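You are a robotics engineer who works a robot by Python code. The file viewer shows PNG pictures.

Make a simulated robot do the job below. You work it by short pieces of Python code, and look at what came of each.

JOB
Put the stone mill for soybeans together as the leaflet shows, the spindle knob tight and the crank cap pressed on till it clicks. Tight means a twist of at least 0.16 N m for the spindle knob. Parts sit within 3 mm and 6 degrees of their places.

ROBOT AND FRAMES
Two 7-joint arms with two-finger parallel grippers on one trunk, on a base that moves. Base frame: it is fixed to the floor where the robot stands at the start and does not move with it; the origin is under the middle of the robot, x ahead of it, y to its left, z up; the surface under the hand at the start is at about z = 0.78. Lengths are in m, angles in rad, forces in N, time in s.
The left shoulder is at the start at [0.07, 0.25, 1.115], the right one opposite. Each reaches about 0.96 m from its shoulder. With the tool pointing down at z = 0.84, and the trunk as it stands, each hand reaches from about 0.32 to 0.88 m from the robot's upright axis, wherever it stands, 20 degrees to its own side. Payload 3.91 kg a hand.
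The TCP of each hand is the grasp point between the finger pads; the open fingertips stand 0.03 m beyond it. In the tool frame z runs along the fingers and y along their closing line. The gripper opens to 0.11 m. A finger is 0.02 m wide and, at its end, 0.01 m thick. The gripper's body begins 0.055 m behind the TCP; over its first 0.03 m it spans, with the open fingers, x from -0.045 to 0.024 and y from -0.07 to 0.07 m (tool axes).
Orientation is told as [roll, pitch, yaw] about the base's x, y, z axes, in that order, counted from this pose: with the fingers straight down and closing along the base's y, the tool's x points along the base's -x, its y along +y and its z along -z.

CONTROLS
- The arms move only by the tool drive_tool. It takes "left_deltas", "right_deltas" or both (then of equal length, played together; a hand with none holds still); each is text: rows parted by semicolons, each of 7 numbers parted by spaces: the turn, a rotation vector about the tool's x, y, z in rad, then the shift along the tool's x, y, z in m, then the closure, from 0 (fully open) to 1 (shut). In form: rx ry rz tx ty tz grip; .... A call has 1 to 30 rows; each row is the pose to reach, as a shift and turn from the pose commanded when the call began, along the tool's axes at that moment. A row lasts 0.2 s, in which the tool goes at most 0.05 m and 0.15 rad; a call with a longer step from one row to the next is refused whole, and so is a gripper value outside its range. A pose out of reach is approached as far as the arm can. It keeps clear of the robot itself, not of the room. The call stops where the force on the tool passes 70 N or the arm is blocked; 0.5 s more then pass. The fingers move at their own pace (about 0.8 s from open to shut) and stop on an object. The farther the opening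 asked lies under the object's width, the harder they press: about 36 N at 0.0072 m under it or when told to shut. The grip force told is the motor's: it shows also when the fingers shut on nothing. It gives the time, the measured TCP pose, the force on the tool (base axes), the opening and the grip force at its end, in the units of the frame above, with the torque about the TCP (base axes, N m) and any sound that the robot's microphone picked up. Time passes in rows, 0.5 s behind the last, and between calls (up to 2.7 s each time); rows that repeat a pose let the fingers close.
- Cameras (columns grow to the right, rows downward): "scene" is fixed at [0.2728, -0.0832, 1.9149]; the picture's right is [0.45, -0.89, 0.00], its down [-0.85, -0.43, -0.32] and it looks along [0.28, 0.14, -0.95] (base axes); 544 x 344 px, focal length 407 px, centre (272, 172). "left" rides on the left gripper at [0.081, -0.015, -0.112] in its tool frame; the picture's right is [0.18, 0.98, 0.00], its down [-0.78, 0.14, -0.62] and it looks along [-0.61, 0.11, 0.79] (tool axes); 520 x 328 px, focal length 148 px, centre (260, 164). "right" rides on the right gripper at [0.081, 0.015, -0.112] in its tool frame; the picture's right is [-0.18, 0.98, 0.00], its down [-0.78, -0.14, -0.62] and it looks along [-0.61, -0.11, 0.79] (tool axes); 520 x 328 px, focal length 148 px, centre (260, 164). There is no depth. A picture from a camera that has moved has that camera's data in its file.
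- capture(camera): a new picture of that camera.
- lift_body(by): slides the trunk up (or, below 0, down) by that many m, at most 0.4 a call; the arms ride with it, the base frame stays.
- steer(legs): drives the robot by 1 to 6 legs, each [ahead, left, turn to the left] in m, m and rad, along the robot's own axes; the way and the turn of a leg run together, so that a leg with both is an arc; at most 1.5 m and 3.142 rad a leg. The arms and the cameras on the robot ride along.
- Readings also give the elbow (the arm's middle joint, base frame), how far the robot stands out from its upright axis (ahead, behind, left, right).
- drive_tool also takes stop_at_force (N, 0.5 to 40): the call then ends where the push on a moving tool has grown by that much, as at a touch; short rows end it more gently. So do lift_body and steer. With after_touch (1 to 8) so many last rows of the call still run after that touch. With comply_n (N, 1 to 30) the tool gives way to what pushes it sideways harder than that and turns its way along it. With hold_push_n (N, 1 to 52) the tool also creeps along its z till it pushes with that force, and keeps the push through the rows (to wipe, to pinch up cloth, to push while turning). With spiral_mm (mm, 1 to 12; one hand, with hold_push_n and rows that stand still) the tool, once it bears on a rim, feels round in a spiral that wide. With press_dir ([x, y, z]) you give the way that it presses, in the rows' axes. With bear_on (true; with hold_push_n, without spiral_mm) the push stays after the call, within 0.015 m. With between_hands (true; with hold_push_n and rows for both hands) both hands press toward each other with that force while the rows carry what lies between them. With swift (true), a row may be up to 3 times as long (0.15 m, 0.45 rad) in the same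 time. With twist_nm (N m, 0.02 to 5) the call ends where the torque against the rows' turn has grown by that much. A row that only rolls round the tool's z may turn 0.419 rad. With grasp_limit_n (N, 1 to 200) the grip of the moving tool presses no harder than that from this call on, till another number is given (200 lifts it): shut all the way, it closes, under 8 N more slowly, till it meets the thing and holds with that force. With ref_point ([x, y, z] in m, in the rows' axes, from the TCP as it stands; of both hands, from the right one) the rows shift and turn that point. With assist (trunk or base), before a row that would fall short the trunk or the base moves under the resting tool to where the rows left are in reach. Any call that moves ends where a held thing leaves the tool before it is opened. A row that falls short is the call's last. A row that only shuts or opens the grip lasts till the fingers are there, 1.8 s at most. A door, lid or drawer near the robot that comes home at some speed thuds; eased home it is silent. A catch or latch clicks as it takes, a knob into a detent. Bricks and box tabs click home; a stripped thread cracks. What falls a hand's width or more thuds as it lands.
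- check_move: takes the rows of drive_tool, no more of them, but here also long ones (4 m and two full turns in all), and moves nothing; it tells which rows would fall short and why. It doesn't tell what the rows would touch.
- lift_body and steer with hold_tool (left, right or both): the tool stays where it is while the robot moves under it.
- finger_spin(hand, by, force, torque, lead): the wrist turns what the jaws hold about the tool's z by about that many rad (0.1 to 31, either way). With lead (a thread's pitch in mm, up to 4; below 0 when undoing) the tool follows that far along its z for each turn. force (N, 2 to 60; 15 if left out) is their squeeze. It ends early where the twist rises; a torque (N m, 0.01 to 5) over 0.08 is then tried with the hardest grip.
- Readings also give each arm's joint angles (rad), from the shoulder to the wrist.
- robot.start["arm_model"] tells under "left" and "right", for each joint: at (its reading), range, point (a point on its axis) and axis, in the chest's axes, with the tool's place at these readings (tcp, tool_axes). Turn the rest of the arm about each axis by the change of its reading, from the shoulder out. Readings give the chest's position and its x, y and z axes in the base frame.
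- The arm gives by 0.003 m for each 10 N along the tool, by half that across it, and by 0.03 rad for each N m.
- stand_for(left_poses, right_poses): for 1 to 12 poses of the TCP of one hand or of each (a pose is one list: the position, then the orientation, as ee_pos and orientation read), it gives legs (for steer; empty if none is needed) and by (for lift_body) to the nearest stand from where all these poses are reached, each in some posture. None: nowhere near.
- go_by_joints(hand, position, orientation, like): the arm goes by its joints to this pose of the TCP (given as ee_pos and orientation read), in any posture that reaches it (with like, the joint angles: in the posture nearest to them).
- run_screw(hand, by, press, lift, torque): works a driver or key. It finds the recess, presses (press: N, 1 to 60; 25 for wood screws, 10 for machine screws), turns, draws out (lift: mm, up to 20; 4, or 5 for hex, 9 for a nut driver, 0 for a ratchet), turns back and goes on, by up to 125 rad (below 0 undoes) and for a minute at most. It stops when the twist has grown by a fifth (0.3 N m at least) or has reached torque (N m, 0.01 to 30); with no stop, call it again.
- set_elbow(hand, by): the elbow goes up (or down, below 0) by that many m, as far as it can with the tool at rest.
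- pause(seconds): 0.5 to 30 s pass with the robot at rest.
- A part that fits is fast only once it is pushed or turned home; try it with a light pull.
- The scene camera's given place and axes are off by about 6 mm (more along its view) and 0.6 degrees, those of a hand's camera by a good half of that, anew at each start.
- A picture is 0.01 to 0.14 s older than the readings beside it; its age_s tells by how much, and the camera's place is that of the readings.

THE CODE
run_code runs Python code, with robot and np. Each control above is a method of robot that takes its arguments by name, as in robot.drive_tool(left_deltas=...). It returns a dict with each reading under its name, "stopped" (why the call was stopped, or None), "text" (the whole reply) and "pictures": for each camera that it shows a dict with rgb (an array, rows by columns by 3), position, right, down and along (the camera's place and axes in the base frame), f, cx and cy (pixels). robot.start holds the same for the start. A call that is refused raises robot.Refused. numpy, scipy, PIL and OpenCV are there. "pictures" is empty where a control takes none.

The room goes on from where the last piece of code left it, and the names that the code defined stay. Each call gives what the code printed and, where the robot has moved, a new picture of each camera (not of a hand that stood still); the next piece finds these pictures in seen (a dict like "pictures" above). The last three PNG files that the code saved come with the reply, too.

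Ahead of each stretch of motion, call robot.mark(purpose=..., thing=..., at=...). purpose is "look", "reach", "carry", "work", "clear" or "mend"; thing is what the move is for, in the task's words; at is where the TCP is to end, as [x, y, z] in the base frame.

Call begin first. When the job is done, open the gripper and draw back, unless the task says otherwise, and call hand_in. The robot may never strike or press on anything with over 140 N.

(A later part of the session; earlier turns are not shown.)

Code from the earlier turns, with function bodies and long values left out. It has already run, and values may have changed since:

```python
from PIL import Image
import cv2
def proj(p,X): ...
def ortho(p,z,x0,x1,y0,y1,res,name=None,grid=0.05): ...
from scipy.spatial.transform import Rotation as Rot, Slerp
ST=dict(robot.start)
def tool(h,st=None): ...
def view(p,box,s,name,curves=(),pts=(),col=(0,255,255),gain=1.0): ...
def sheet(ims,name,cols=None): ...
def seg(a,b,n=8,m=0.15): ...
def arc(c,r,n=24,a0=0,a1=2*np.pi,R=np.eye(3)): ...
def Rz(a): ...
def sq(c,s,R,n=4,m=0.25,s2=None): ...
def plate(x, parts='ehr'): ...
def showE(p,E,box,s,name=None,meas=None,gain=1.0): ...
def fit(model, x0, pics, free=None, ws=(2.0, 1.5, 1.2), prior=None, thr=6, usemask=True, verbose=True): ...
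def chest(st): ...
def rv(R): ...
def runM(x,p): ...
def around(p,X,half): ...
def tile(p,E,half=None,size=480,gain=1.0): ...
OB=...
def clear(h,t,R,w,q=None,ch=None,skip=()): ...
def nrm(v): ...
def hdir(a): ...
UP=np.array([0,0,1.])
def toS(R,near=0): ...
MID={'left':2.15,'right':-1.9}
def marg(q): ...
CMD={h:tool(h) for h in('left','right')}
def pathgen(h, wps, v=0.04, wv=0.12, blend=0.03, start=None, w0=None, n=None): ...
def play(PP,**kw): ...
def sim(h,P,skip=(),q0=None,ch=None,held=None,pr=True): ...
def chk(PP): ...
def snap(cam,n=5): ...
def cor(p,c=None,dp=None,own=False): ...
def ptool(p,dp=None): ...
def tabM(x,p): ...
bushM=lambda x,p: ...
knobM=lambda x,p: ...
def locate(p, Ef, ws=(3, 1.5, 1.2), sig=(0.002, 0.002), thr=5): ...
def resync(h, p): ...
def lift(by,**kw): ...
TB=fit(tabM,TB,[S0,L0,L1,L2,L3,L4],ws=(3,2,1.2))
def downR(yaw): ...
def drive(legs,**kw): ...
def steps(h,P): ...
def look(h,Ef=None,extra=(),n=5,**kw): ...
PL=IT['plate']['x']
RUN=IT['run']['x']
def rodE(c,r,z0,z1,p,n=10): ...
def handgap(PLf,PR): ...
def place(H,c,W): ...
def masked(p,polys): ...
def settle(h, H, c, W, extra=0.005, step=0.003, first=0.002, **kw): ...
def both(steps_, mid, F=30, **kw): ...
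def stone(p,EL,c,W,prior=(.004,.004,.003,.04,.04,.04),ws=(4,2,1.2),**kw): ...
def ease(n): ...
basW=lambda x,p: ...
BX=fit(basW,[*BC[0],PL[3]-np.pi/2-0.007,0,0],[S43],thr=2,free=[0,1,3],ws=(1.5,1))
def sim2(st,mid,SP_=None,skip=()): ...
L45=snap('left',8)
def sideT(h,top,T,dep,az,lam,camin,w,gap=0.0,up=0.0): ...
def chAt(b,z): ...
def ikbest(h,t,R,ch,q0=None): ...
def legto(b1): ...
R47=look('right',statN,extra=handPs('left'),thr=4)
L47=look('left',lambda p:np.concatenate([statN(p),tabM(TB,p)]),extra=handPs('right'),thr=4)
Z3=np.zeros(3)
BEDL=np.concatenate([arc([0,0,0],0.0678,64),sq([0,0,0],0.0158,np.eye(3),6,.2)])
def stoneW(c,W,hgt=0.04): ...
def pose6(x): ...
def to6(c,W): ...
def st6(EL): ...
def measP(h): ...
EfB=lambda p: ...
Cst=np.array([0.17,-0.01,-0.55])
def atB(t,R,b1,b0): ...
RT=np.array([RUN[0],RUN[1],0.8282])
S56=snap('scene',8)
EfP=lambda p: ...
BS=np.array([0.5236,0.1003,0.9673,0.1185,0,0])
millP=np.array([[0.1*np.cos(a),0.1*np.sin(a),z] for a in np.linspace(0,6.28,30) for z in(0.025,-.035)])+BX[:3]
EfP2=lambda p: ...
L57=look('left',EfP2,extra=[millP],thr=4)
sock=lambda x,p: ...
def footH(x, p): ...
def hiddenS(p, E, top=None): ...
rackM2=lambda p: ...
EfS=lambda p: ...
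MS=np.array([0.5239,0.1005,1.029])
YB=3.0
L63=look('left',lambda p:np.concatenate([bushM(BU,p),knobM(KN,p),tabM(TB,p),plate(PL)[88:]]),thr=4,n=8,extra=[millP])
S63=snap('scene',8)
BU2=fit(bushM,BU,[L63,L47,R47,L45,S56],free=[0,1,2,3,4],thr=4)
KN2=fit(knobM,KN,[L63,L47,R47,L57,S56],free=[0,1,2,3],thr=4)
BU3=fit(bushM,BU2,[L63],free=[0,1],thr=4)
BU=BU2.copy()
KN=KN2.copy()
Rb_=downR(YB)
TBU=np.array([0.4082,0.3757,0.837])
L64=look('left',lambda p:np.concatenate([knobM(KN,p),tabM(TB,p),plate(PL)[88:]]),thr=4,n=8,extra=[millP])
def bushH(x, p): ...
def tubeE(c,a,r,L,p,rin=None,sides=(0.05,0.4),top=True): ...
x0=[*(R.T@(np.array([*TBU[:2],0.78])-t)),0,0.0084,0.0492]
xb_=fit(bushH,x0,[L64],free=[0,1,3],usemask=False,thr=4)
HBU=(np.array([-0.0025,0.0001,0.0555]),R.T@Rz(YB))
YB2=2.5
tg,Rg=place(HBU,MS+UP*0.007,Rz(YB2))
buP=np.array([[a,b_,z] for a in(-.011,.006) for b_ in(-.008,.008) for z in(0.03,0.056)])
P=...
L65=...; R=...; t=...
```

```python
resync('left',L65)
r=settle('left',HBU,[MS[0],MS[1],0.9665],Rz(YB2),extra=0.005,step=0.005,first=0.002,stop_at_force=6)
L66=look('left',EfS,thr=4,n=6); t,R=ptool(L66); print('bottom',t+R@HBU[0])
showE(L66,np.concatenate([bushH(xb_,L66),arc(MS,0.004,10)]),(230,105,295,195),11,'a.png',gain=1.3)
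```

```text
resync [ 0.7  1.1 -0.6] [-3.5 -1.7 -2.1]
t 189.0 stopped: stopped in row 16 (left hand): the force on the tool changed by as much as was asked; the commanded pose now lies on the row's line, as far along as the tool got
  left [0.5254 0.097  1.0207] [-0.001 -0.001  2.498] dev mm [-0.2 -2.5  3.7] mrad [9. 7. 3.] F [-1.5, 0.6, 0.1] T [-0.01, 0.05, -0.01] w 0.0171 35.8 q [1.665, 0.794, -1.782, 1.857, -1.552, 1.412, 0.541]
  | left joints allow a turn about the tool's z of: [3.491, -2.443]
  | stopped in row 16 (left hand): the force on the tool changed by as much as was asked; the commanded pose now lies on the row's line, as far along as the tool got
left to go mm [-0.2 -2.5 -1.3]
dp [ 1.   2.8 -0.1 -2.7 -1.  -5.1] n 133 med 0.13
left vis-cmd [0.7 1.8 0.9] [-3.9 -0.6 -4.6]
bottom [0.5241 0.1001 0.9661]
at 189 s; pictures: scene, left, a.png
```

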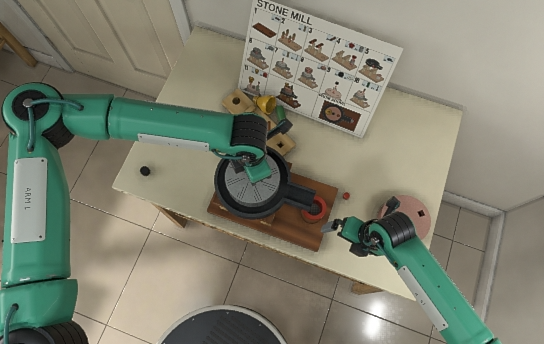

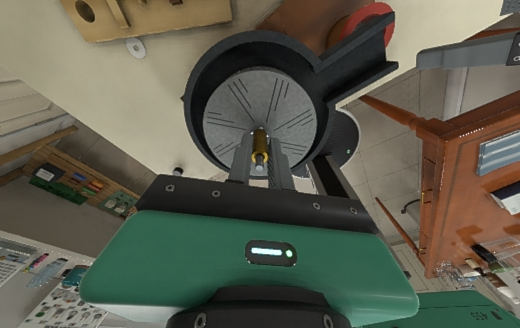

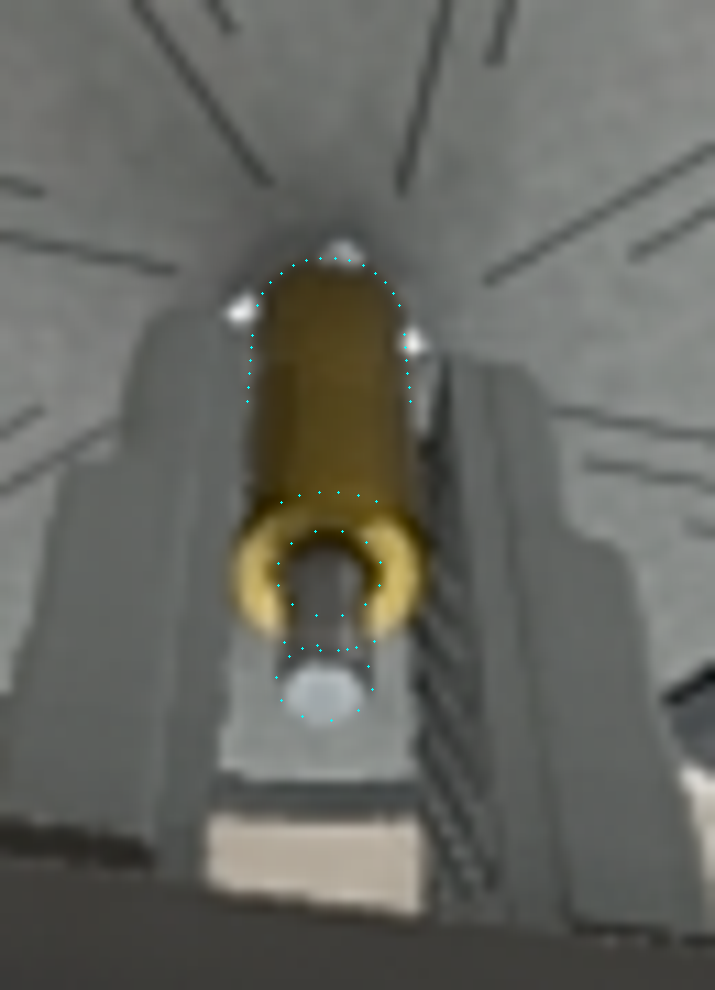

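```python
OB['mspin']=('c',MS[:2].copy(),0.0085,0.96,1.031)
b=np.array(ST['robot x, y, heading']); AZR=1.37; DEPR=0.021; LAM={'left':0.33,'right':0.31}; CIN={'left':1,'right':0}
tl,Rl=atB(*sideT('left',RT,np.eye(3),DEPR,AZR,LAM['left'],1,0.11,gap=0.03,up=0.25),Cst,b); print(tl,toS(Rl,2))
t,R=CMD['left']
P0=[(t,R,0.03),(t+UP*0.008,R,0.045)]
P=P0+pathgen('left',[(t+UP*0.068,None,0.06),(tl,Rl,0.11)],start=P0[-1][:2],w0=0.045,n=8,blend=0.02)
qs=sim('left',P[2:]); print(steps('left',P),handgap(P,[(*CMD['right'],0.11)]*len(P))); chk({'left':P})
def simdrive(leg,poses,qs,skip=()):
    b0=np.array(ST['robot x, y, heading']); ch=chest(ST); best={}
    for s in np.linspace(0,1,15):
        th=leg[2]*s; d=Rz(b0[2]+th/2)@[leg[0]*s,leg[1]*s,0]*np.sinc(th/2/np.pi); D=Rz(th); o=np.array([*b0[:2],0])
        f=lambda X:o+d+D@(X-o)
        for h,(t,R,w) in poses.items():
            for k,v in clear(h,f(t),D@R,w,qs[h],(f(ch[0]),D@ch[1]),skip).items():
                if (h,k) not in best or v[0]<best[h,k][0]: best[h,k]=(*v,round(s,2))
    print(best)
simdrive(legto(Cst)[0],{'left':P[-1],'right':(*CMD['right'],0.11)},{'left':qs[-1],'right':ST['right_joint angles']})
for az in (AZR,AZR-0.69):
  for h in CMD:
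    G_=sideT(h,RT,np.eye(3),DEPR,az,LAM[h],CIN[h],0.11); ch=chAt(Cst,1.248); q,e=ikbest(h,*G_,ch); print(h,az,round(e,4),marg(q),np.round(q,2),clear(h,*G_,0.11,q,ch,skip=('runner',)))
```

```text
[ 0.4663 -0.0314  1.0823] [-0.3221 -0.0718  1.79  ]
left rows 8 ikerr 0.000 margin 0.5 {'fing': (0.0143, 'mspin', 0), 'body': (0.07, 'mspin', 0), 'arm': (0.153, 'mspin', 0)}
(np.float64(0.0417), np.float64(0.145)) 0.101
check: every row is in reach
{('left', 'fing'): (0.0975, 'bed', np.float64(0.0)), ('left', 'body'): (0.1014, 'mspin', np.float64(0.0)), ('left', 'arm'): (0.1819, 'mspin', np.float64(0.29)), ('right', 'fing'): (0.0344, 'runner', np.float64(0.5)), ('right', 'body'): (0.0765, 'spout', np.float64(0.0)), ('right', 'arm'): (0.1746, 'spout', np.float64(0.0))}
left 1.37 0.0 0.76 [ 1.23  0.55 -1.76  1.75 -1.97  0.94  0.08] {'fing': (0.0207, 'table'), 'body': (0.0819, 'cup'), 'arm': (0.1059, 'spout')}
right 1.37 0.0 0.8 [ 1.25  0.47 -1.72  1.49 -1.58  1.06  2.2 ] {'fing': (0.0211, 'table'), 'body': (0.0978, 'table'), 'arm': (0.1797, 'table')}
left 0.6800000000000002 0.0 0.84 [ 1.25  0.46 -1.72  1.48 -1.56  1.05 -0.94] {'fing': (0.0207, 'table'), 'body': (0.0898, 'table'), 'arm': (0.1099, 'mspin')}
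right 0.6800000000000002 0.0 0.23 [ 0.52  0.36 -0.79  1.75 -2.39  1.56  2.78] {'fing': (0.0211, 'table'), 'body': (0.0978, 'table'), 'arm': (0.1531, 'table')}
at 189 s; pictures: scene
```

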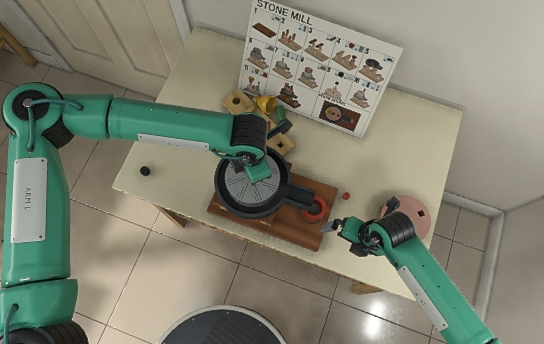

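```python
AZR=1.85
for az in (AZR,AZR-0.69):
  for h in CMD:
    G_=sideT(h,RT,np.eye(3),DEPR,az,LAM[h],CIN[h],0.11); ch=chAt(Cst,1.248); q,e=ikbest(h,*G_,ch); print(h,az,round(e,4),marg(q),np.round(q,2),clear(h,*G_,0.11,q,ch,skip=('runner',)))
tl,Rl=atB(*sideT('left',RT,np.eye(3),DEPR,AZR,LAM['left'],1,0.11,gap=0.03,up=0.25),Cst,b); print(tl,toS(Rl,2))
P=P0+pathgen('left',[(t+UP*0.068,None,0.06),(tl,Rl,0.11)],start=P0[-1][:2],w0=0.045,n=8,blend=0.02)
qs=sim('left',P[2:]); print(steps('left',P),handgap(P,[(*CMD['right'],0.11)]*len(P))); chk({'left':P})
simdrive(legto(Cst)[0],{'left':P[-1],'right':(*CMD['right'],0.11)},{'left':qs[-1],'right':ST['right_joint angles']})
robot.mark(purpose='clear',thing='bushing',at=[float(v) for v in tl])
r=play({'left':P})
S67=snap('scene',8)
```

```text
left 1.85 0.0 0.62 [ 1.21  0.5  -1.78  1.85 -2.24  1.06  0.79] {'fing': (0.0207, 'table'), 'body': (0.0826, 'cap'), 'arm': (0.0777, 'spout')}
right 1.85 0.0 0.74 [ 1.29  0.34 -1.75  1.28 -1.43  1.2   1.62] {'fing': (0.0211, 'table'), 'body': (0.0978, 'table'), 'arm': (0.1793, 'table')}
left 1.1600000000000001 0.0 0.82 [ 1.23  0.54 -1.74  1.68 -1.83  0.95 -0.25] {'fing': (0.0207, 'table'), 'body': (0.0794, 'cap'), 'arm': (0.1134, 'mspin')}
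right 1.1600000000000001 0.0 0.52 [ 1.23  0.52 -1.71  1.58 -1.69  1.03  2.48] {'fing': (0.0211, 'table'), 'body': (0.0978, 'table'), 'arm': (0.1795, 'table')}
[ 0.4283 -0.0502  1.0823] [-0.2526 -0.2124  2.27  ]
left rows 8 ikerr 0.000 margin 0.37 {'fing': (0.0137, 'mspin', 0), 'body': (0.0655, 'mspin', 0), 'arm': (0.1485, 'mspin', 0)}
(np.float64(0.036), np.float64(0.082)) 0.088
check: every row is in reach
{('left', 'fing'): (0.0975, 'bed', np.float64(0.0)), ('left', 'body'): (0.1206, 'mspin', np.float64(0.14)), ('left', 'arm'): (0.1886, 'mspin', np.float64(1.0)), ('right', 'fing'): (0.0344, 'runner', np.float64(0.5)), ('right', 'body'): (0.0765, 'spout', np.float64(0.0)), ('right', 'arm'): (0.1746, 'spout', np.float64(0.0))}
t 192.1 stopped: None
  left [ 0.4284 -0.0498  1.0843] [0.004 0.333 2.273] dev mm [0.1 0.4 2. ] mrad [-5.  1.  2.] F [-0.6, -0.1, 1.4] T [0.01, 0.0, -0.01] w 0.1098 0.1 q [1.716, 0.618, -1.674, 2.159, -1.733, 1.258, 0.841]
  | left joints allow a turn about the tool's z of: [3.84, -2.269]
at 192 s; pictures: scene, left
```

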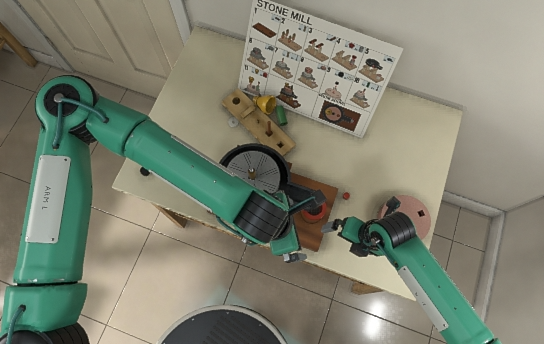

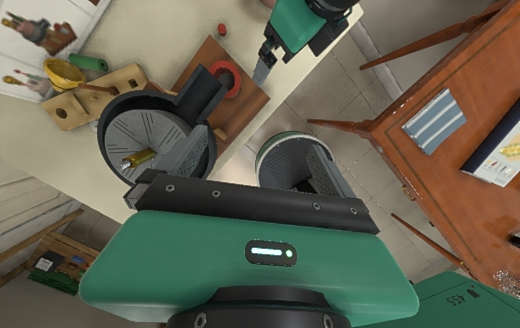

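```python
L67=look('left',EfS,thr=4,n=8)
robot.mark(purpose='reach',thing='runner stone',at=[0.629,-0.258,0.838])
r=drive(legto(Cst)); print(ST['chest position'])
for h in CMD: CMD[h]=(tool(h)[0],CMD[h][1])
GH={h:sideT(h,RT,np.eye(3),DEPR,AZR,LAM[h],CIN[h],0.11,gap=0.009,up=0.034) for h in CMD}
n=10
PP={'left':pathgen('left',[(*GH['left'],0.11)],n=n),'right':pathgen('right',[(GH['right'][0],toS(GH['right'][1],-4.4),0.11)],n=n)}
print(toS(CMD['right'][1],MID['right']))
for h in PP: sim(h,PP[h]); print(steps(h,PP[h]),GH[h][0],CMD[h][0])
print(handgap(PP['left'],PP['right'])); chk(PP)
```

```text
dp [ 0.5  2.1  0.3  1.1  0.6 -5.2] n 103 med 0.1
left vis-cmd [0.7 2.3 1.6] [-3.3  0.7 -4.8]
t 194.4 stopped: None
  left [ 0.6204 -0.2214  1.0835] [0.005 0.331 1.848] dev mm [ 2.  -0.9  1.2] mrad [-2.  4.  1.] F [-0.4, -0.2, -0.5] T [0.0, 0.02, 0.03] w 0.1098 0.0 q [1.714, 0.62, -1.674, 2.159, -1.733, 1.258, 0.84]
  right [ 0.6313 -0.3712  0.9106] [-0.309 -0.051  2.764] dev mm [-0.4 -1.4 -0.9] mrad [ 2. -4. -3.] F [-0.1, -0.2, 0.0] T [0.0, 0.0, 0.02] w 0.1102 0.0 q [1.332, 0.536, -1.63, 1.616, -1.55, 1.189, 0.867]
base [ 0.1707 -0.0081 -0.555 ]
[0.1788, -0.0121, 1.2468]
[ 0.3035 -0.0633 -3.525 ]
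left rows 10 ikerr 0.000 margin 0.37 {'fing': (0.0139, 'runner', 9), 'body': (0.0909, 'runner', 9), 'arm': (0.0991, 'spout', 9)}
(np.float64(0.0261), np.float64(0.001)) [ 0.6246 -0.2403  0.8663] [ 0.6204 -0.2214  1.0835]
right rows 10 ikerr 0.000 margin 0.71 {'fing': (0.0139, 'runner', 9), 'body': (0.0913, 'runner', 9), 'arm': (0.1743, 'runner', 9)}
(np.float64(0.0064), np.float64(0.113)) [ 0.662  -0.3709  0.8667] [ 0.6313 -0.3712  0.9106]
0.053
check: every row is in reach
at 194 s; pictures: scene, right, left
```

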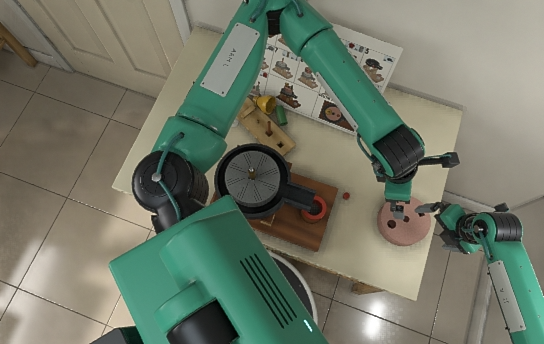

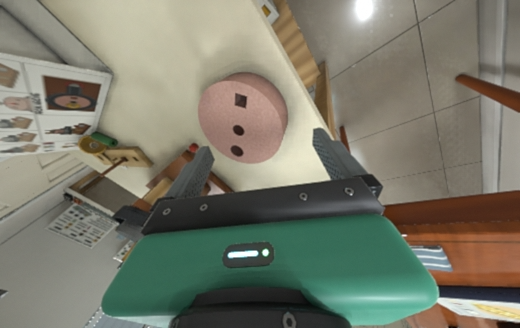

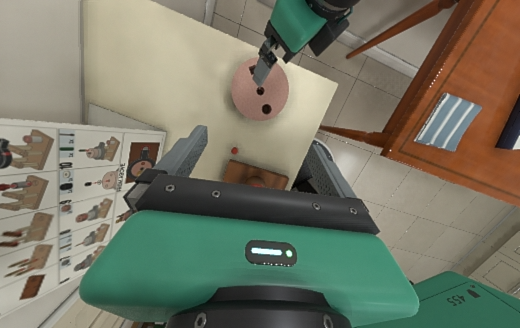

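```python
r=play(PP)
EfR=lambda p:np.concatenate([runM(RUN,p),tabM(TB,p),plate(PL)[88:]])
L68=look('left',EfR,extra=measP('right')+[millP],thr=4); R68=look('right',EfR,extra=measP('left')+[millP],thr=4)
sheet([showE(p,EfR(p),(60,0,460,230),2.4) for p in (L68,R68)],'a.png',1)
```

```text
t 197.5 stopped: None
  left [ 0.6219 -0.2414  0.8666] [0.005 0.332 1.846] dev mm [-2.7 -1.1  0.3] mrad [-3.  4. -6.] F [0.5, -0.2, -0.5] T [0.0, 0.0, -0.01] w 0.1098 0.1 q [1.365, 0.518, -1.887, 1.96, -2.183, 1.037, 0.897]
  right [ 0.662  -0.3714  0.8675] [-0.004 -0.317  1.849] dev mm [-0.  -0.5  0.8] mrad [ 8. -2. -2.] F [0.1, -0.7, 0.0] T [0.0, -0.01, -0.02] w 0.1102 0.0 q [1.3, 0.382, -1.662, 1.346, -1.457, 1.285, 1.653]
  | left joints allow a turn about the tool's z of: [4.363, -2.967]
  | right joints allow a turn about the tool's z of: [1.396, -4.538]
dp [ 0.9  0.5 -0.2 -0.4  0.2  0.1] n 67 med 0.44
left vis-cmd [-2.  -0.5  1.1] [-3.3  3.  -5.9]
dp [ 1.   1.   1.4 -0.6 -0.4 -0.1] n 69 med 0.11
right vis-cmd [0.5 0.6 2.7] [ 5.3 -3.9 -2. ]
at 198 s; pictures: scene, right, left, a.png
```

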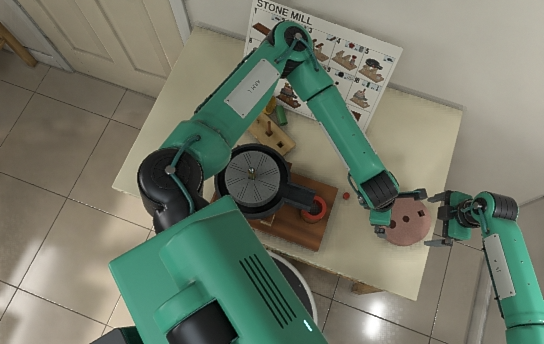

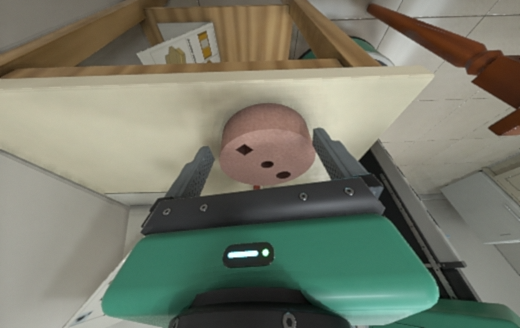

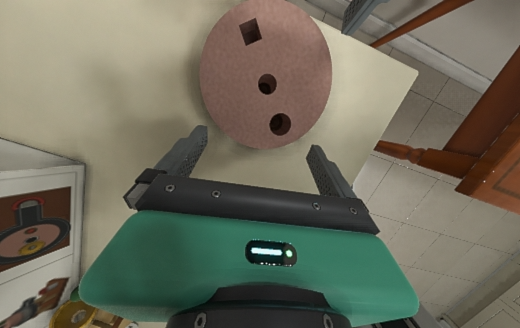

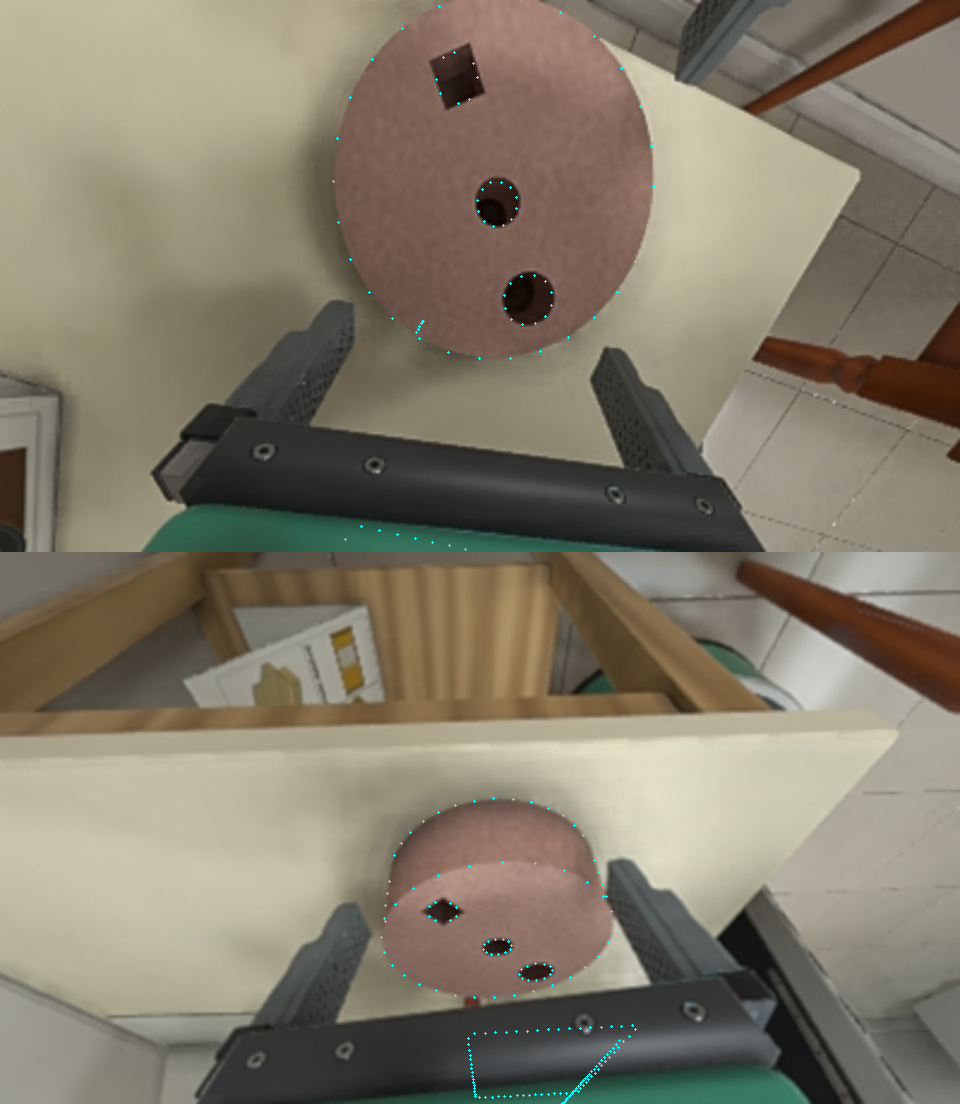

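```python
def runL(x,n=64): return np.concatenate([arc([0,0,0],x[3],n),arc([0,0,0],x[5],20),arc([-x[6],0,0],x[7],20),sq([x[8],0,0],x[9],np.eye(3),5,.2)])
def run7(x,p): 
    c,W=pose6(x[:6]); return runL([0,0,0,x[6],0,*x[7:]])@W.T+c
x0=[*RUN[:3],RUN[4],0,0,0.0679,*RUN[5:]]
masked(L68,[]);masked(R68,[])
xa=fit(run7,x0,[L68],free=[0,1,2,3,4,5,7,8,9,10,11],ws=(2.5,1.5,1.2),thr=4)
xb=fit(run7,x0,[R68],free=[0,1,2,3,4,5,7,8,9,10,11],ws=(2.5,1.5,1.2),thr=4)
xc=fit(run7,xa,[L68,R68,S56],free=[0,1,2,3,7,8,9,10,11],ws=(2.5,1.5,1.2),thr=4)
sheet([tile(L68,run7(xa,L68),size=800),tile(R68,run7(xb,R68),size=800)],'a.png')
```

```text
n [117] med px 0.054 x [ 0.6435 -0.3067  0.8274 -0.7558  0.0014 -0.0004  0.0679  0.0096  0.0431  0.0122  0.046   0.0165]
n [102] med px 0.059 x [ 0.6434 -0.3059  0.8281 -0.7546  0.0009  0.0003  0.0679  0.0089  0.043   0.0115  0.0459  0.0157]
n [117, 102, 86] med px 0.213 x [ 0.6433 -0.3063  0.8283 -0.7556  0.0014 -0.0004  0.0679  0.0092  0.0425  0.012   0.0461  0.0164]
at 198 s; pictures: a.png
```

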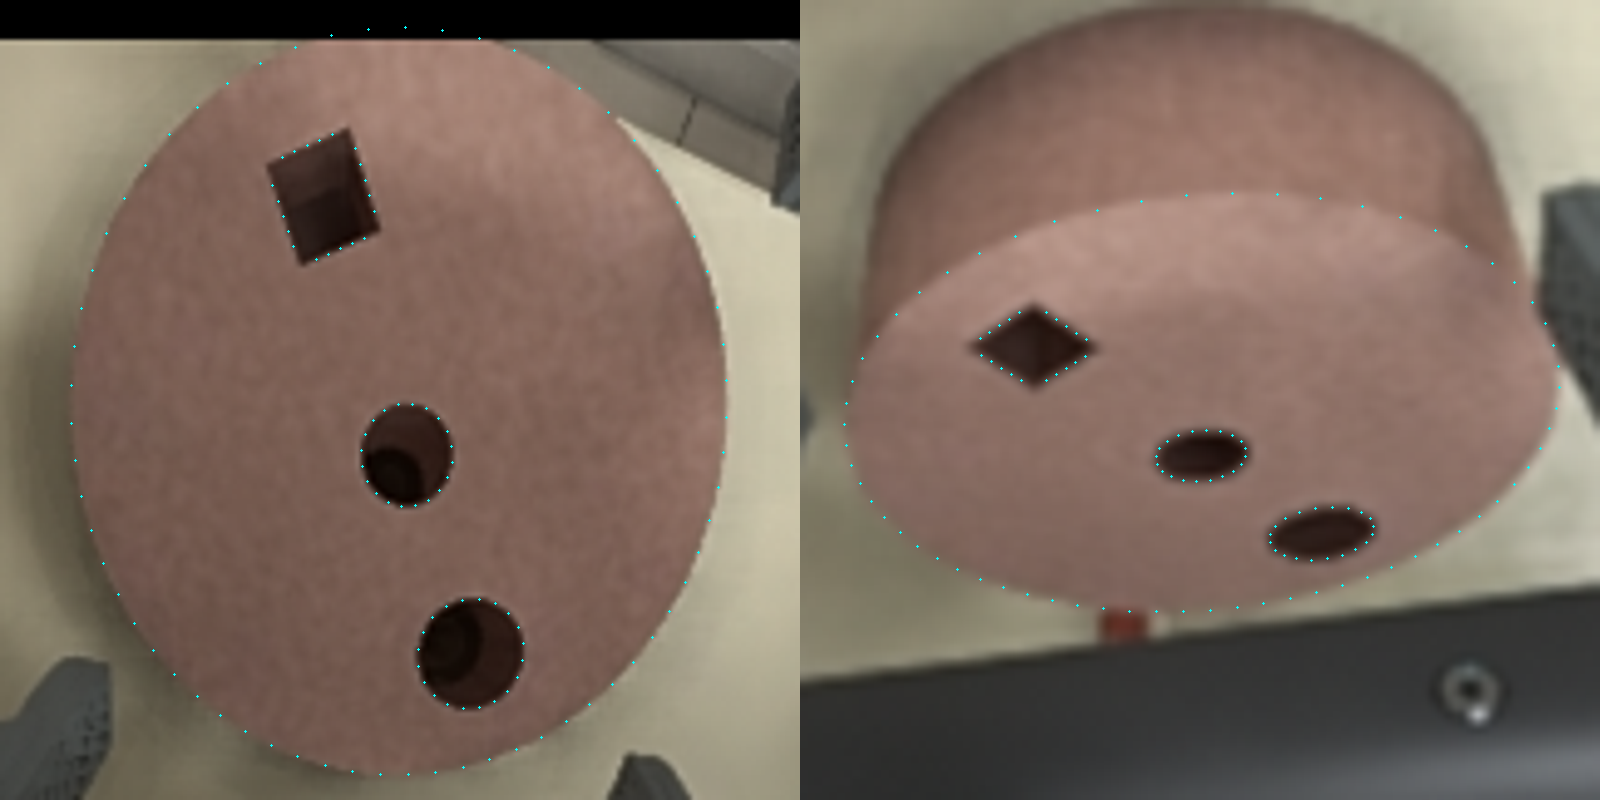

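```python
RUNL=runL([0,0,0,0.0679,0,0.0094,0.043,0.012,0.046,0.0163]); RT=np.array([0.6434,-0.3061,0.828]); RY=-0.7555
for h,p in(('left',L68),('right',R68)): CMD[h]=(ptool(p)[0],CMD[h][1])
CMD['left']=(CMD['left'][0]+[0,0.0006,0.0004],CMD['left'][1])
I3=np.eye(3)
G={h:sideT(h,RT,I3,DEPR,AZR,LAM[h],CIN[h],0.11,gap=0.004) for h in CMD}
PP={h:pathgen(h,[(*sideT(h,RT,I3,DEPR,AZR,LAM[h],CIN[h],0.11,gap=0.008,up=0.016),0.11),(*G[h],0.11)],n=4,blend=0.005) for h in CMD}
r=play(PP)
mid=RT-UP*DEPR
r=both([(Z3,Z3)]*9,mid,F=45)
L69=snap('left'); H69,M69,x69=stone(L69,RUNL,RT,Rz(RY),usemask=False)
def contact(p,H,h):
    t,R=ptool(p); c=t+R@H[0]; W=R@H[1]; th,Rh=(t,R) if h==p['cam'] else tool(h)
    return np.round(np.array([W.T@(th+Rh@[0.01 if CIN[h] else -0.01,s*0.055,0.03]-c) for s in(1,-1)])*1e3,1).tolist()
print(contact(L69,H69,'left'),contact(L69,H69,'right'))
```

```text
t 198.8 stopped: None
  left [ 0.6247 -0.2446  0.8295] [0.005 0.332 1.846] dev mm [-1.3  0.8 -2.6] mrad [-3.  4. -6.] F [0.8, -0.4, -0.3] T [-0.02, 0.02, 0.0] w 0.1098 0.0 q [1.311, 0.492, -1.913, 1.888, -2.232, 0.99, 0.89]
  right [ 0.6595 -0.3663  0.8303] [-0.004 -0.317  1.849] dev mm [-1.2  0.  -2.2] mrad [ 8. -2. -2.] F [-0.4, -0.1, -0.9] T [-0.02, -0.02, 0.0] w 0.1102 0.0 q [1.25, 0.358, -1.679, 1.297, -1.484, 1.241, 1.628]
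  | left joints allow a turn about the tool's z of: [4.363, -2.967]
  | right joints allow a turn about the tool's z of: [1.396, -4.538]
t 200.7 stopped: None
  left [ 0.6281 -0.2513  0.8308] [0.003 0.28  1.848] dev mm [ 2.1 -5.9 -1.3] mrad [47. 16. -3.] F [-12.1, 48.2, 9.7] T [1.05, 0.27, 0.0] w 0.1099 0.8 q [1.325, 0.459, -1.908, 1.843, -2.15, 1.019, 0.848]
  right [ 0.658  -0.3615  0.8329] [-0.005 -0.257  1.843] dev mm [-2.7  4.8  0.4] mrad [-50. -19.  -8.] F [11.7, -39.3, 0.1] T [-1.11, -0.39, 0.17] w 0.1103 0.0 q [1.265, 0.356, -1.703, 1.342, -1.543, 1.23, 1.7]
  | left joints allow a turn about the tool's z of: [4.363, -2.967]
  | right joints allow a turn about the tool's z of: [1.222, -4.538]
mean [-8.4, 32.18, 7.34] [8.14, -28.01, -0.09]
n [108] med px 0.191 x [ 0.0535 -0.0002  0.0192  0.0001 -0.0022  0.0038]
in world [ 0.6426 -0.3071  0.8282] rot [ 0.0024 -0.0005 -0.0037]
[[-61.5, -27.8, -22.3], [-5.4, 66.9, -22.6]] [[5.6, -67.0, -21.9], [62.2, 27.3, -21.5]]
at 201 s; pictures: scene, right, left
```

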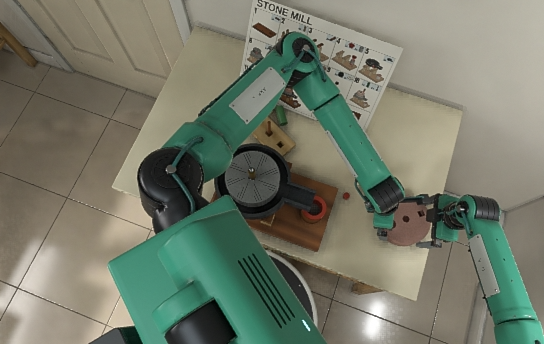

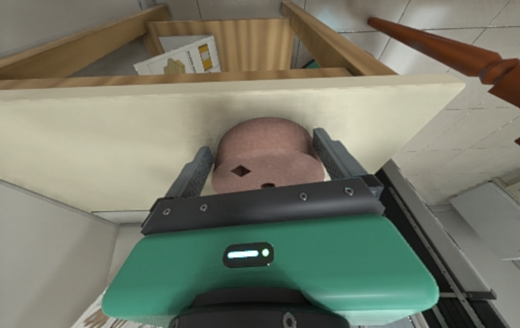

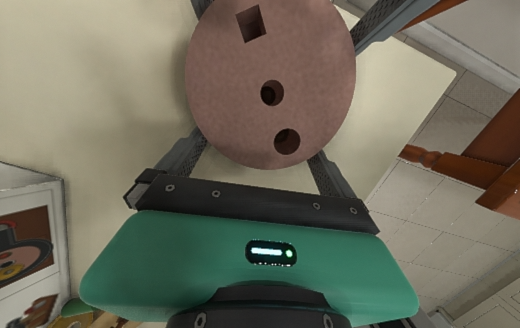

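```python
ax=tool('left')[0]-tool('right')[0]; ax[2]=0; ax=nrm(ax)
CMD['left']=(tool('left')[0]-ax*0.0175,CMD['left'][1]); CMD['right']=(tool('right')[0]+ax*0.0175,CMD['right'][1])
t,R=ptool(L69); mid=t+R@H69[0]-UP*DEPR; WR=Rz(BX[3]+0.003); tw_=WR@(R@H69[1]).T; dy=rv(tw_)[2]; print(dy)
n=20; e=ease(n); st=[]
for i,u in enumerate(e):
    a=min(1,(i+1)/5); a=a*a*(3-2*a); v=ease(n-3)[i-3] if i>=3 else 0
    D=Rz(dy*v)@Rot.from_rotvec(hdir(AZR-np.pi/2)*0.10*a).as_matrix()
    st.append((UP*(0.014*a+0.008*v)+np.array([-0.005,0.03,0])*v,rv(D)))
sim2(st,mid,skip=('runner',))
robot.mark(purpose='carry',thing='runner stone',at=[0.545,0.15,1.02])
r=both(st,mid,F=45)
L70=snap('left'); t,R=ptool(L70); H70,M70,x70=stone(L70,RUNL,t+R@H69[0],R@H69[1],usemask=False,ws=(6,3,1.5,1.2),prior=(.006,.006,.006,.04,.15,.04))
print('world',to6(t+R@H70[0],R@H70[1]),contact(L70,H70,'left'),contact(L70,H70,'right'))
```

```text
-0.6902940967385436
left rows 20 ikerr 0.000 margin 0.69 {'fing': (0.021, 'table', 0), 'body': (0.0863, 'cup', 17), 'arm': (0.0945, 'spout', 0)}
right rows 20 ikerr 0.000 margin 0.48 {'fing': (0.0223, 'table', 0), 'body': (0.0986, 'table', 0), 'arm': (0.1774, 'table', 0)}
check: every row is in reach
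t 205.2 stopped: None
  left [ 0.6624 -0.2284  0.8491] [0.005 0.165 1.163] dev mm [ 8.7 14.7 -7.6] mrad [ 62. -21.   2.] F [16.8, 41.8, -8.2] T [1.31, -0.63, -0.35] w 0.11 0.7 q [1.428, 0.508, -1.941, 1.773, -1.78, 1.005, -0.096]
  right [ 0.6157 -0.3306  0.8429] [ 0.003 -0.356  1.153] dev mm [ -5.4 -15.5  -8. ] mrad [-48.  24.  -6.] F [-18.7, -42.3, -10.0] T [-1.14, 0.57, 0.24] w 0.1101 0.7 q [1.227, 0.518, -1.689, 1.662, -1.707, 1.012, 2.557]
  | left joints allow a turn about the tool's z of: [2.793, -3.142]
  | right joints allow a turn about the tool's z of: [0.524, -5.411]
mean None None
n [109] med px 0.181 x [ 0.0525 -0.0001  0.0163 -0.0012  0.0645  0.0008]
in world [ 0.6403 -0.2781  0.8421] rot [-0.0588  0.0266 -0.0007]
world [ 0.6403 -0.2781  0.8421 -1.4461  0.0496 -0.0178] [[-61.3, -27.9, -22.4], [-5.3, 66.8, -22.6]] [[4.7, -68.5, -21.8], [61.4, 25.8, -21.7]]
at 205 s; pictures: scene, right, left
```

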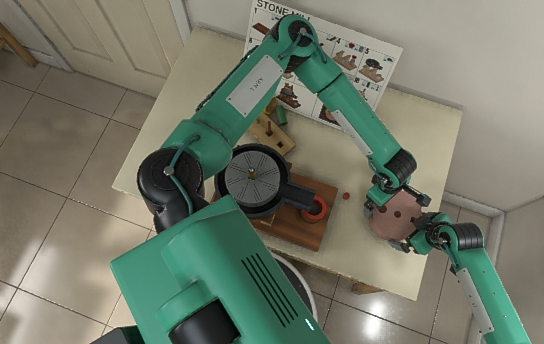

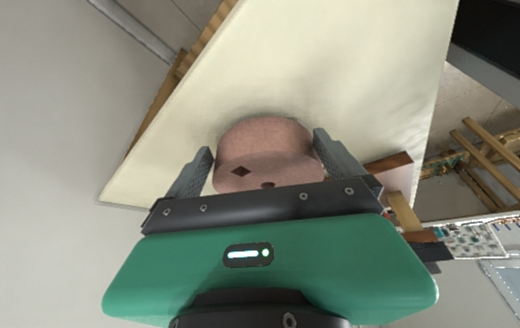

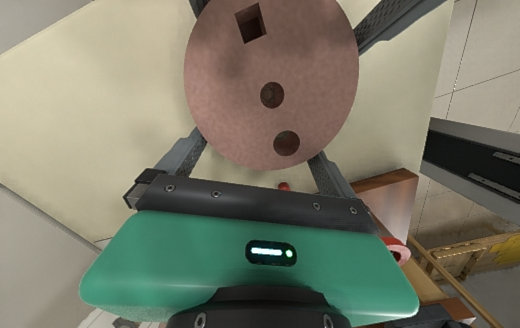

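```python
t,R=ptool(L70); Wn=R@H70[1]; mid=t+R@H70[0]-Wn[:,2]*DEPR; rot=rv(WR@Wn.T); rot[:2]*=0.85
e=ease(5); r=both([(UP*0.012*u,rot*u) for u in e],mid,F=45)
r=lift(0.24)
L71=snap('left'); t,R=ptool(L71); H71,M71,x71=stone(L71,RUNL,t+R@H70[0],R@H70[1],usemask=False)
c,W_=t+R@H71[0],R@H71[1]; cb=c-W_[:,2]*0.048
print('world',to6(c,W_),'bottom',cb,contact(L71,H71,'left'),contact(L71,H71,'right'))
b0=np.array(ST['robot x, y, heading']); Dst=b0+[MS[0]-cb[0],MS[1]-cb[1],0]; print(Dst,legto(Dst))
simdrive(legto(Dst)[0],{h:(*tool(h),0.11) for h in CMD},{h:ST[h+'_joint angles'] for h in CMD},skip=('runner',))
Image.fromarray(ortho(cor(L63),0.0,-0.7,0.9,0.0,1.6,0.002,None,grid=0.2)).save('a.png')
```

```text
t 206.8 stopped: None
  left [ 0.6621 -0.2254  0.8601] [0.003 0.213 1.159] dev mm [ 7.7 16.3 -6.9] mrad [ 59. -19.   2.] F [17.8, 39.3, -8.5] T [1.32, -0.56, -0.13] w 0.11 1.2 q [1.431, 0.543, -1.922, 1.803, -1.777, 0.979, -0.113]
  right [ 0.6172 -0.33    0.8579] [ 0.    -0.305  1.151] dev mm [ -4.3 -16.3  -6.8] mrad [-54.  27.  -5.] F [-18.5, -40.2, -7.9] T [-1.2, 0.53, 0.19] w 0.1101 1.1 q [1.264, 0.504, -1.7, 1.686, -1.73, 1.063, 2.618]
  | left joints allow a turn about the tool's z of: [2.793, -3.142]
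  | right joints allow a turn about the tool's z of: [0.349, -5.585]
mean None None
t 210.3 stopped: None
  left [ 0.6627 -0.2275  1.0991] [0.003 0.213 1.159] dev mm [ 8.3 14.2 -7.9] mrad [ 59. -19.   2.] F [17.9, 42.3, -8.1] T [1.2, -0.54, -0.27] w 0.11 1.2 q [1.435, 0.545, -1.923, 1.81, -1.777, 0.979, -0.106]
  right [ 0.6178 -0.3301  1.0981] [ 0.    -0.305  1.151] dev mm [ -3.7 -16.4  -6.6] mrad [-54.  27.  -5.] F [-18.1, -42.2, -9.4] T [-1.22, 0.58, 0.22] w 0.1101 1.0 q [1.264, 0.506, -1.698, 1.691, -1.73, 1.066, 2.62]
[0.1799, -0.0138, 1.4851]
n [111] med px 0.136 x [ 0.0529 -0.0001  0.0176 -0.0032 -0.0282 -0.0002]
in world [ 0.6403 -0.2781  1.0936] rot [ 0.0271 -0.0084 -0.0006]
world [ 0.6403 -0.2781  1.0936 -1.4496  0.0323 -0.0092] bottom [ 0.6407 -0.2765  1.0456] [[-61.2, -27.9, -22.5], [-5.3, 66.9, -22.4]] [[5.3, -66.5, -20.1], [62.0, 27.8, -19.6]]
[ 0.0538  0.3689 -0.555 ] [[-0.2979541157393594, 0.2588865518453087, 0.0]]
{('left', 'fing'): (0.0368, 'mspin', np.float64(0.79)), ('left', 'body'): (0.1134, 'mspin', np.float64(0.64)), ('left', 'arm'): (0.2044, 'wall', np.float64(0.0)), ('right', 'fing'): (0.0718, 'mspin', np.float64(1.0)), ('right', 'body'): (0.1341, 'mspin', np.float64(1.0)), ('right', 'arm'): (0.2198, 'mspin', np.float64(1.0))}
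at 210 s; pictures: scene, right, left, a.png
```

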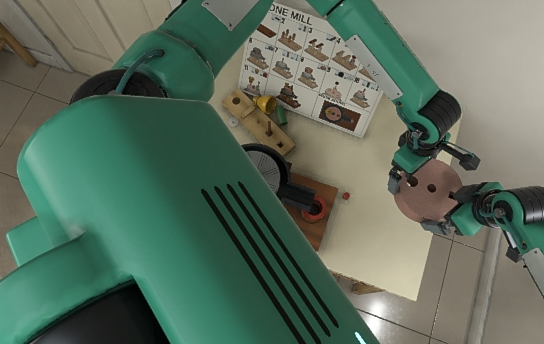

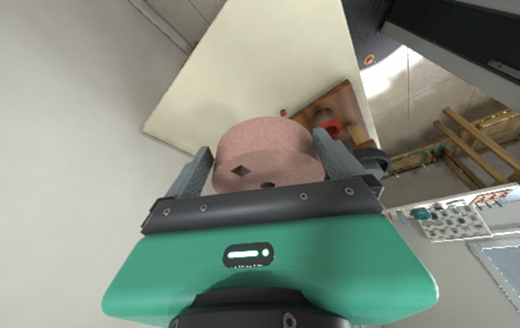

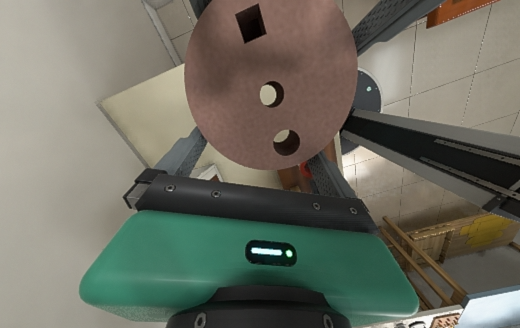

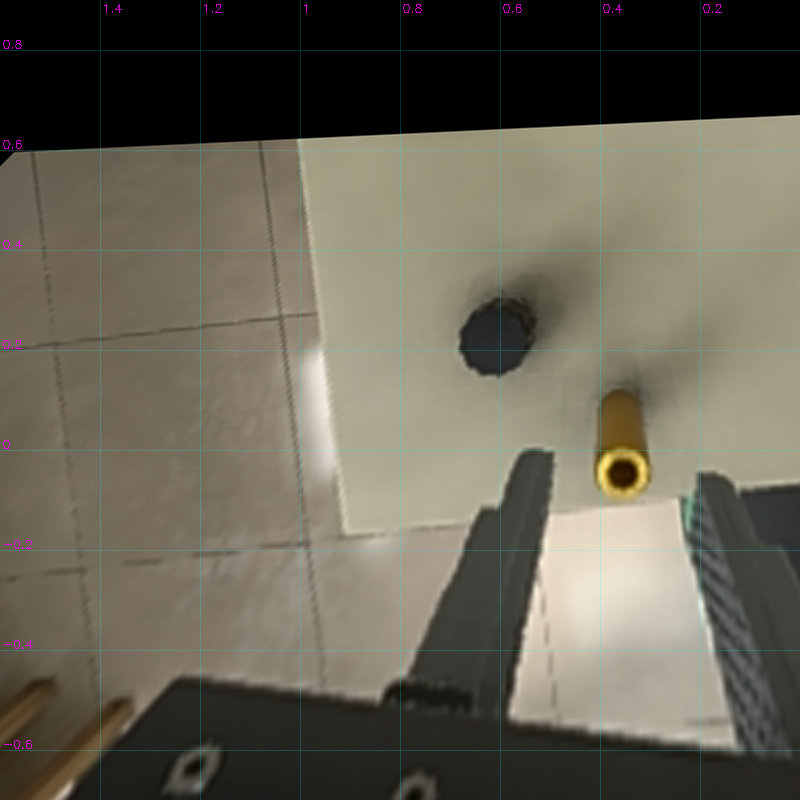

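```python
r=drive(legto(Dst))
def rel2(Hp,n=8):
    pl=snap('left',n); pr=snap('right',n); t,R=ptool(pl); c,W=t+R@Hp[0],R@Hp[1]; out={}
    Ef=lambda p:np.concatenate([st6(BEDL)(BS,p)[:64],basW(BX,p)[~hiddenS(p,basW(BX,p))],plate(PL)[88:][~hiddenM(p,plate(PL)[88:])],knobM(KN,p)])
    for p,o in((pr,'left'),(pl,'right')):
        masked(p,[stoneW(c,W,0.048)]+measP(o)); locate(p,Ef,thr=3)
    x0=to6(*(lambda t,R:(t+R@Hp[0],R@Hp[1]))(*ptool(pl)))
    out['L']=fit(st6(RUNL),x0,[pl],ws=(2,1.2),usemask=False)
    masked(pr,[]); out['R']=fit(st6(RUNL),x0,[pr],ws=(3,2,1.2),thr=4,prior=(.004,.004,.002,.02,.02,.02))
    for k,x in out.items(): c,W=pose6(x); print(k,'bottom-MS mm',np.round((c-W[:,2]*0.048-[MS[0],MS[1],0])*1e3,1),'yaw,tilt',x[3:])
    sheet([showE(p,np.concatenate([Ef(p),st6(RUNL)(out[k],p),arc(MS,0.004,10),arc([*MS[:2],1.0153],0.0085,16)]),(130,0,430,210),3.2,gain=1.3) for p,k in((pl,'L'),(pr,'R'))],'a.png',1)
    return pl,pr,out
def hiddenM(p,E):
    q=cor(p); m=np.zeros(p['rgb'].shape[:2],np.uint8); P_=millP[(millP-q['position'])@q['along']>0.015]
    cv2.fillConvexPoly(m,cv2.convexHull(np.int32(np.round(np.clip(proj(q,P_),-3000,3000)))),1); m=cv2.dilate(m,np.ones((5,5),np.uint8))
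    uv=proj(q,E[:,0]); return m[np.clip(uv[:,1].astype(int),0,327),np.clip(uv[:,0].astype(int),0,519)]>0
L72,R72,o72=rel2(H71)
```

```text
t 213.3 stopped: None
  left [0.5453 0.1572 1.1008] [0.001 0.212 1.155] dev mm [ 5.5 16.9 -6.2] mrad [ 59. -22.  -1.] F [17.3, 42.6, -7.6] T [1.2, -0.57, -0.34] w 0.11 0.8 q [1.435, 0.545, -1.923, 1.81, -1.777, 0.979, -0.108]
  right [0.5006 0.054  1.0973] [ 0.    -0.302  1.144] dev mm [ -6.2 -14.3  -7.4] mrad [-57.  29. -11.] F [-16.8, -41.7, -9.5] T [-1.24, 0.56, 0.2] w 0.1101 1.0 q [1.264, 0.506, -1.698, 1.693, -1.731, 1.066, 2.621]
base [ 0.0563  0.3744 -0.556 ]
dp [ 1.2  1.   0.7 -0.1  1.6 -5.1] n 142 med 0.13
dp [ 0.3  0.1 -0.8  0.1 -0.1 -1.8] n 31 med 0.18
n [110] med px 0.166 x [ 0.523   0.1067  1.094  -1.4579  0.0307 -0.0087]
n [36] med px 0.104 x [ 0.5239  0.1068  1.0949 -1.4574  0.0196 -0.0034]
L bottom-MS mm [  -0.4    7.6 1046.1] yaw,tilt [-1.4579  0.0307 -0.0087]
R bottom-MS mm [   0.2    7.3 1046.9] yaw,tilt [-1.4574  0.0196 -0.0034]
at 213 s; pictures: scene, right, left, a.png
```

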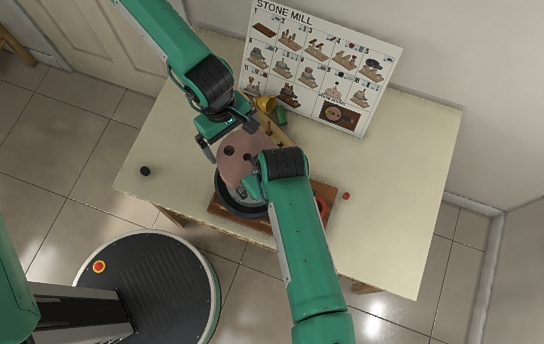

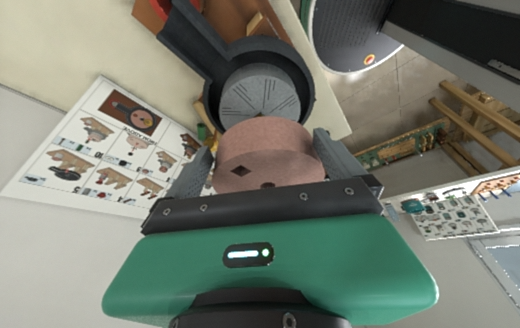

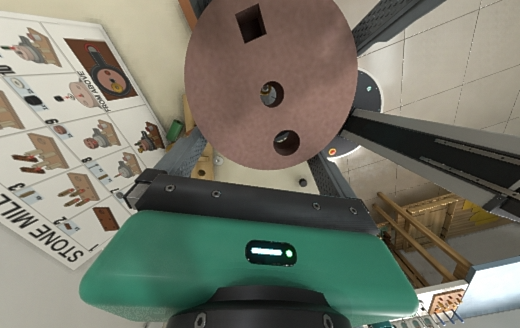

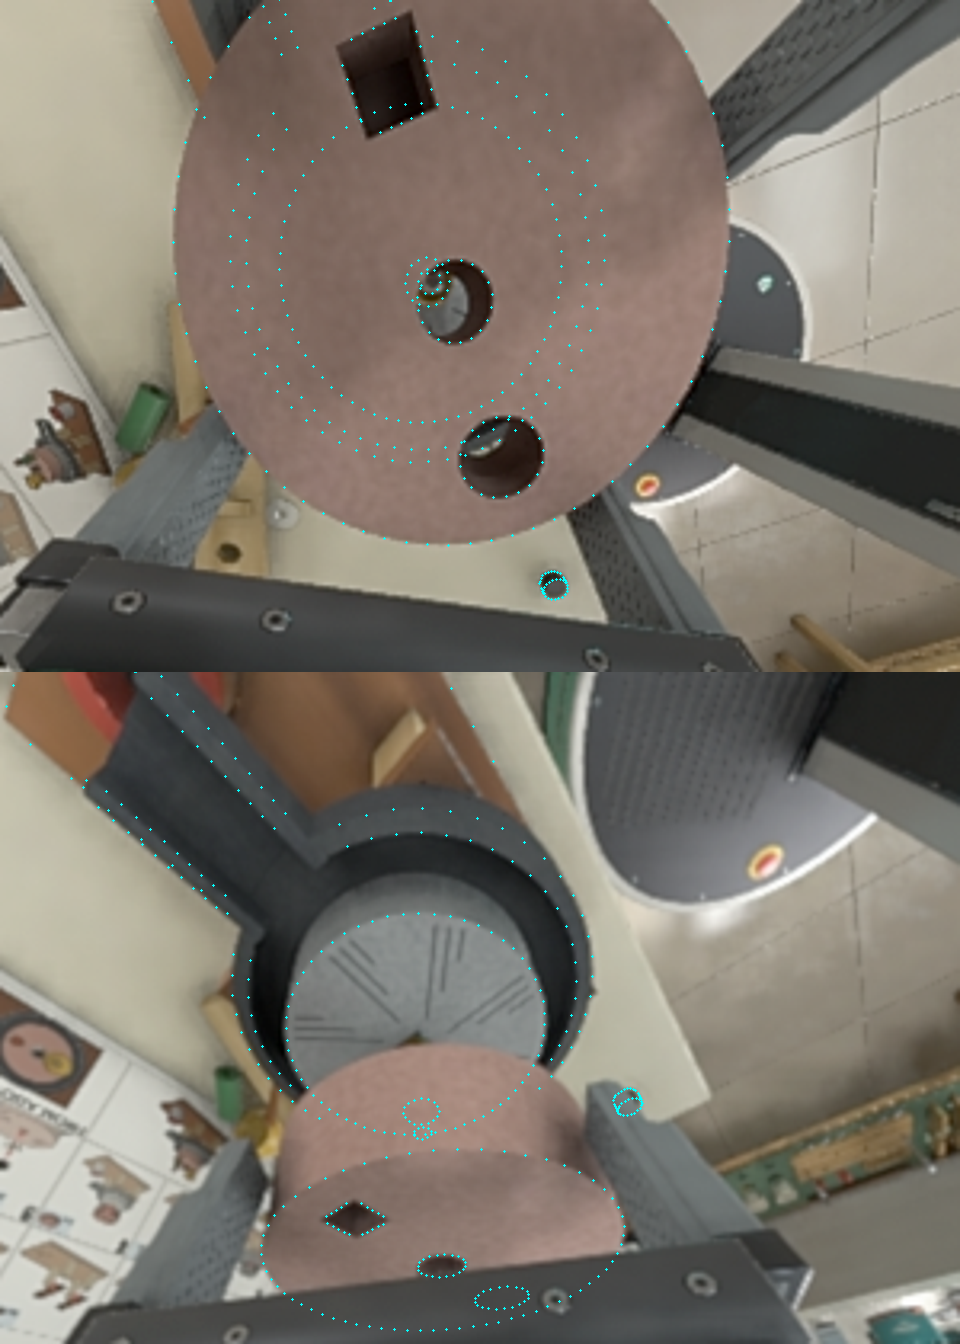

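```python
x=(o72['L']*0.6+o72['R']*0.4); c,W=pose6(x); cb=c-W[:,2]*0.048; rot=rv(WR@W.T)
d=np.array([MS[0],MS[1],1.022])-cb; print(d,rot)
e=ease(10); st=[]
for u in e:
    a=min(1,u/0.45); st.append((np.array([d[0]*a,d[1]*a,d[2]*(0.25*a+0.75*max(0,(u-0.35)/0.65))]),rot*a))
robot.mark(purpose='carry',thing='runner stone',at=[0.545,0.15,1.021])
r=both(st,cb,F=45)
L73,R73,o73=rel2(H71)
```

```text
[ 0.0002 -0.0075 -0.0244] [-0.0263  0.0065  0.0082]
t 215.8 stopped: None
  left [0.5459 0.1493 1.0748] [-0.002  0.237  1.156] dev mm [ 5.8 14.8 -6.9] mrad [ 61. -21.  -7.] F [16.6, 42.0, -8.4] T [1.17, -0.52, -0.25] w 0.11 0.7 q [1.386, 0.529, -1.929, 1.765, -1.812, 0.932, -0.115]
  right [0.4996 0.047  1.0737] [-0.004 -0.278  1.15 ] dev mm [ -8.1 -15.2  -7.8] mrad [-54.  28. -15.] F [-17.3, -42.0, -8.5] T [-1.16, 0.51, 0.11] w 0.1101 0.7 q [1.241, 0.492, -1.716, 1.651, -1.759, 1.056, 2.602]
  | left joints allow a turn about the tool's z of: [2.793, -3.316]
  | right joints allow a turn about the tool's z of: [0.349, -5.585]
mean None None
dp [ 1.2  1.1  0.5 -0.1  0.4 -5.2] n 134 med 0.14
dp [ 0.3  0.   0.1 -0.  -0.1  0.1] n 3 med 0.06
n [108] med px 0.172 x [ 0.524   0.0991  1.0708 -1.4513  0.0066 -0.0057]
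n [37] med px 0.111 x [ 0.5245  0.0997  1.0705 -1.458  -0.0078  0.0003]
L bottom-MS mm [   0.4   -1.1 1022.8] yaw,tilt [-1.4513  0.0066 -0.0057]
R bottom-MS mm [   0.5   -1.2 1022.5] yaw,tilt [-1.458  -0.0078  0.0003]
at 216 s; pictures: scene, right, left, a.png
```

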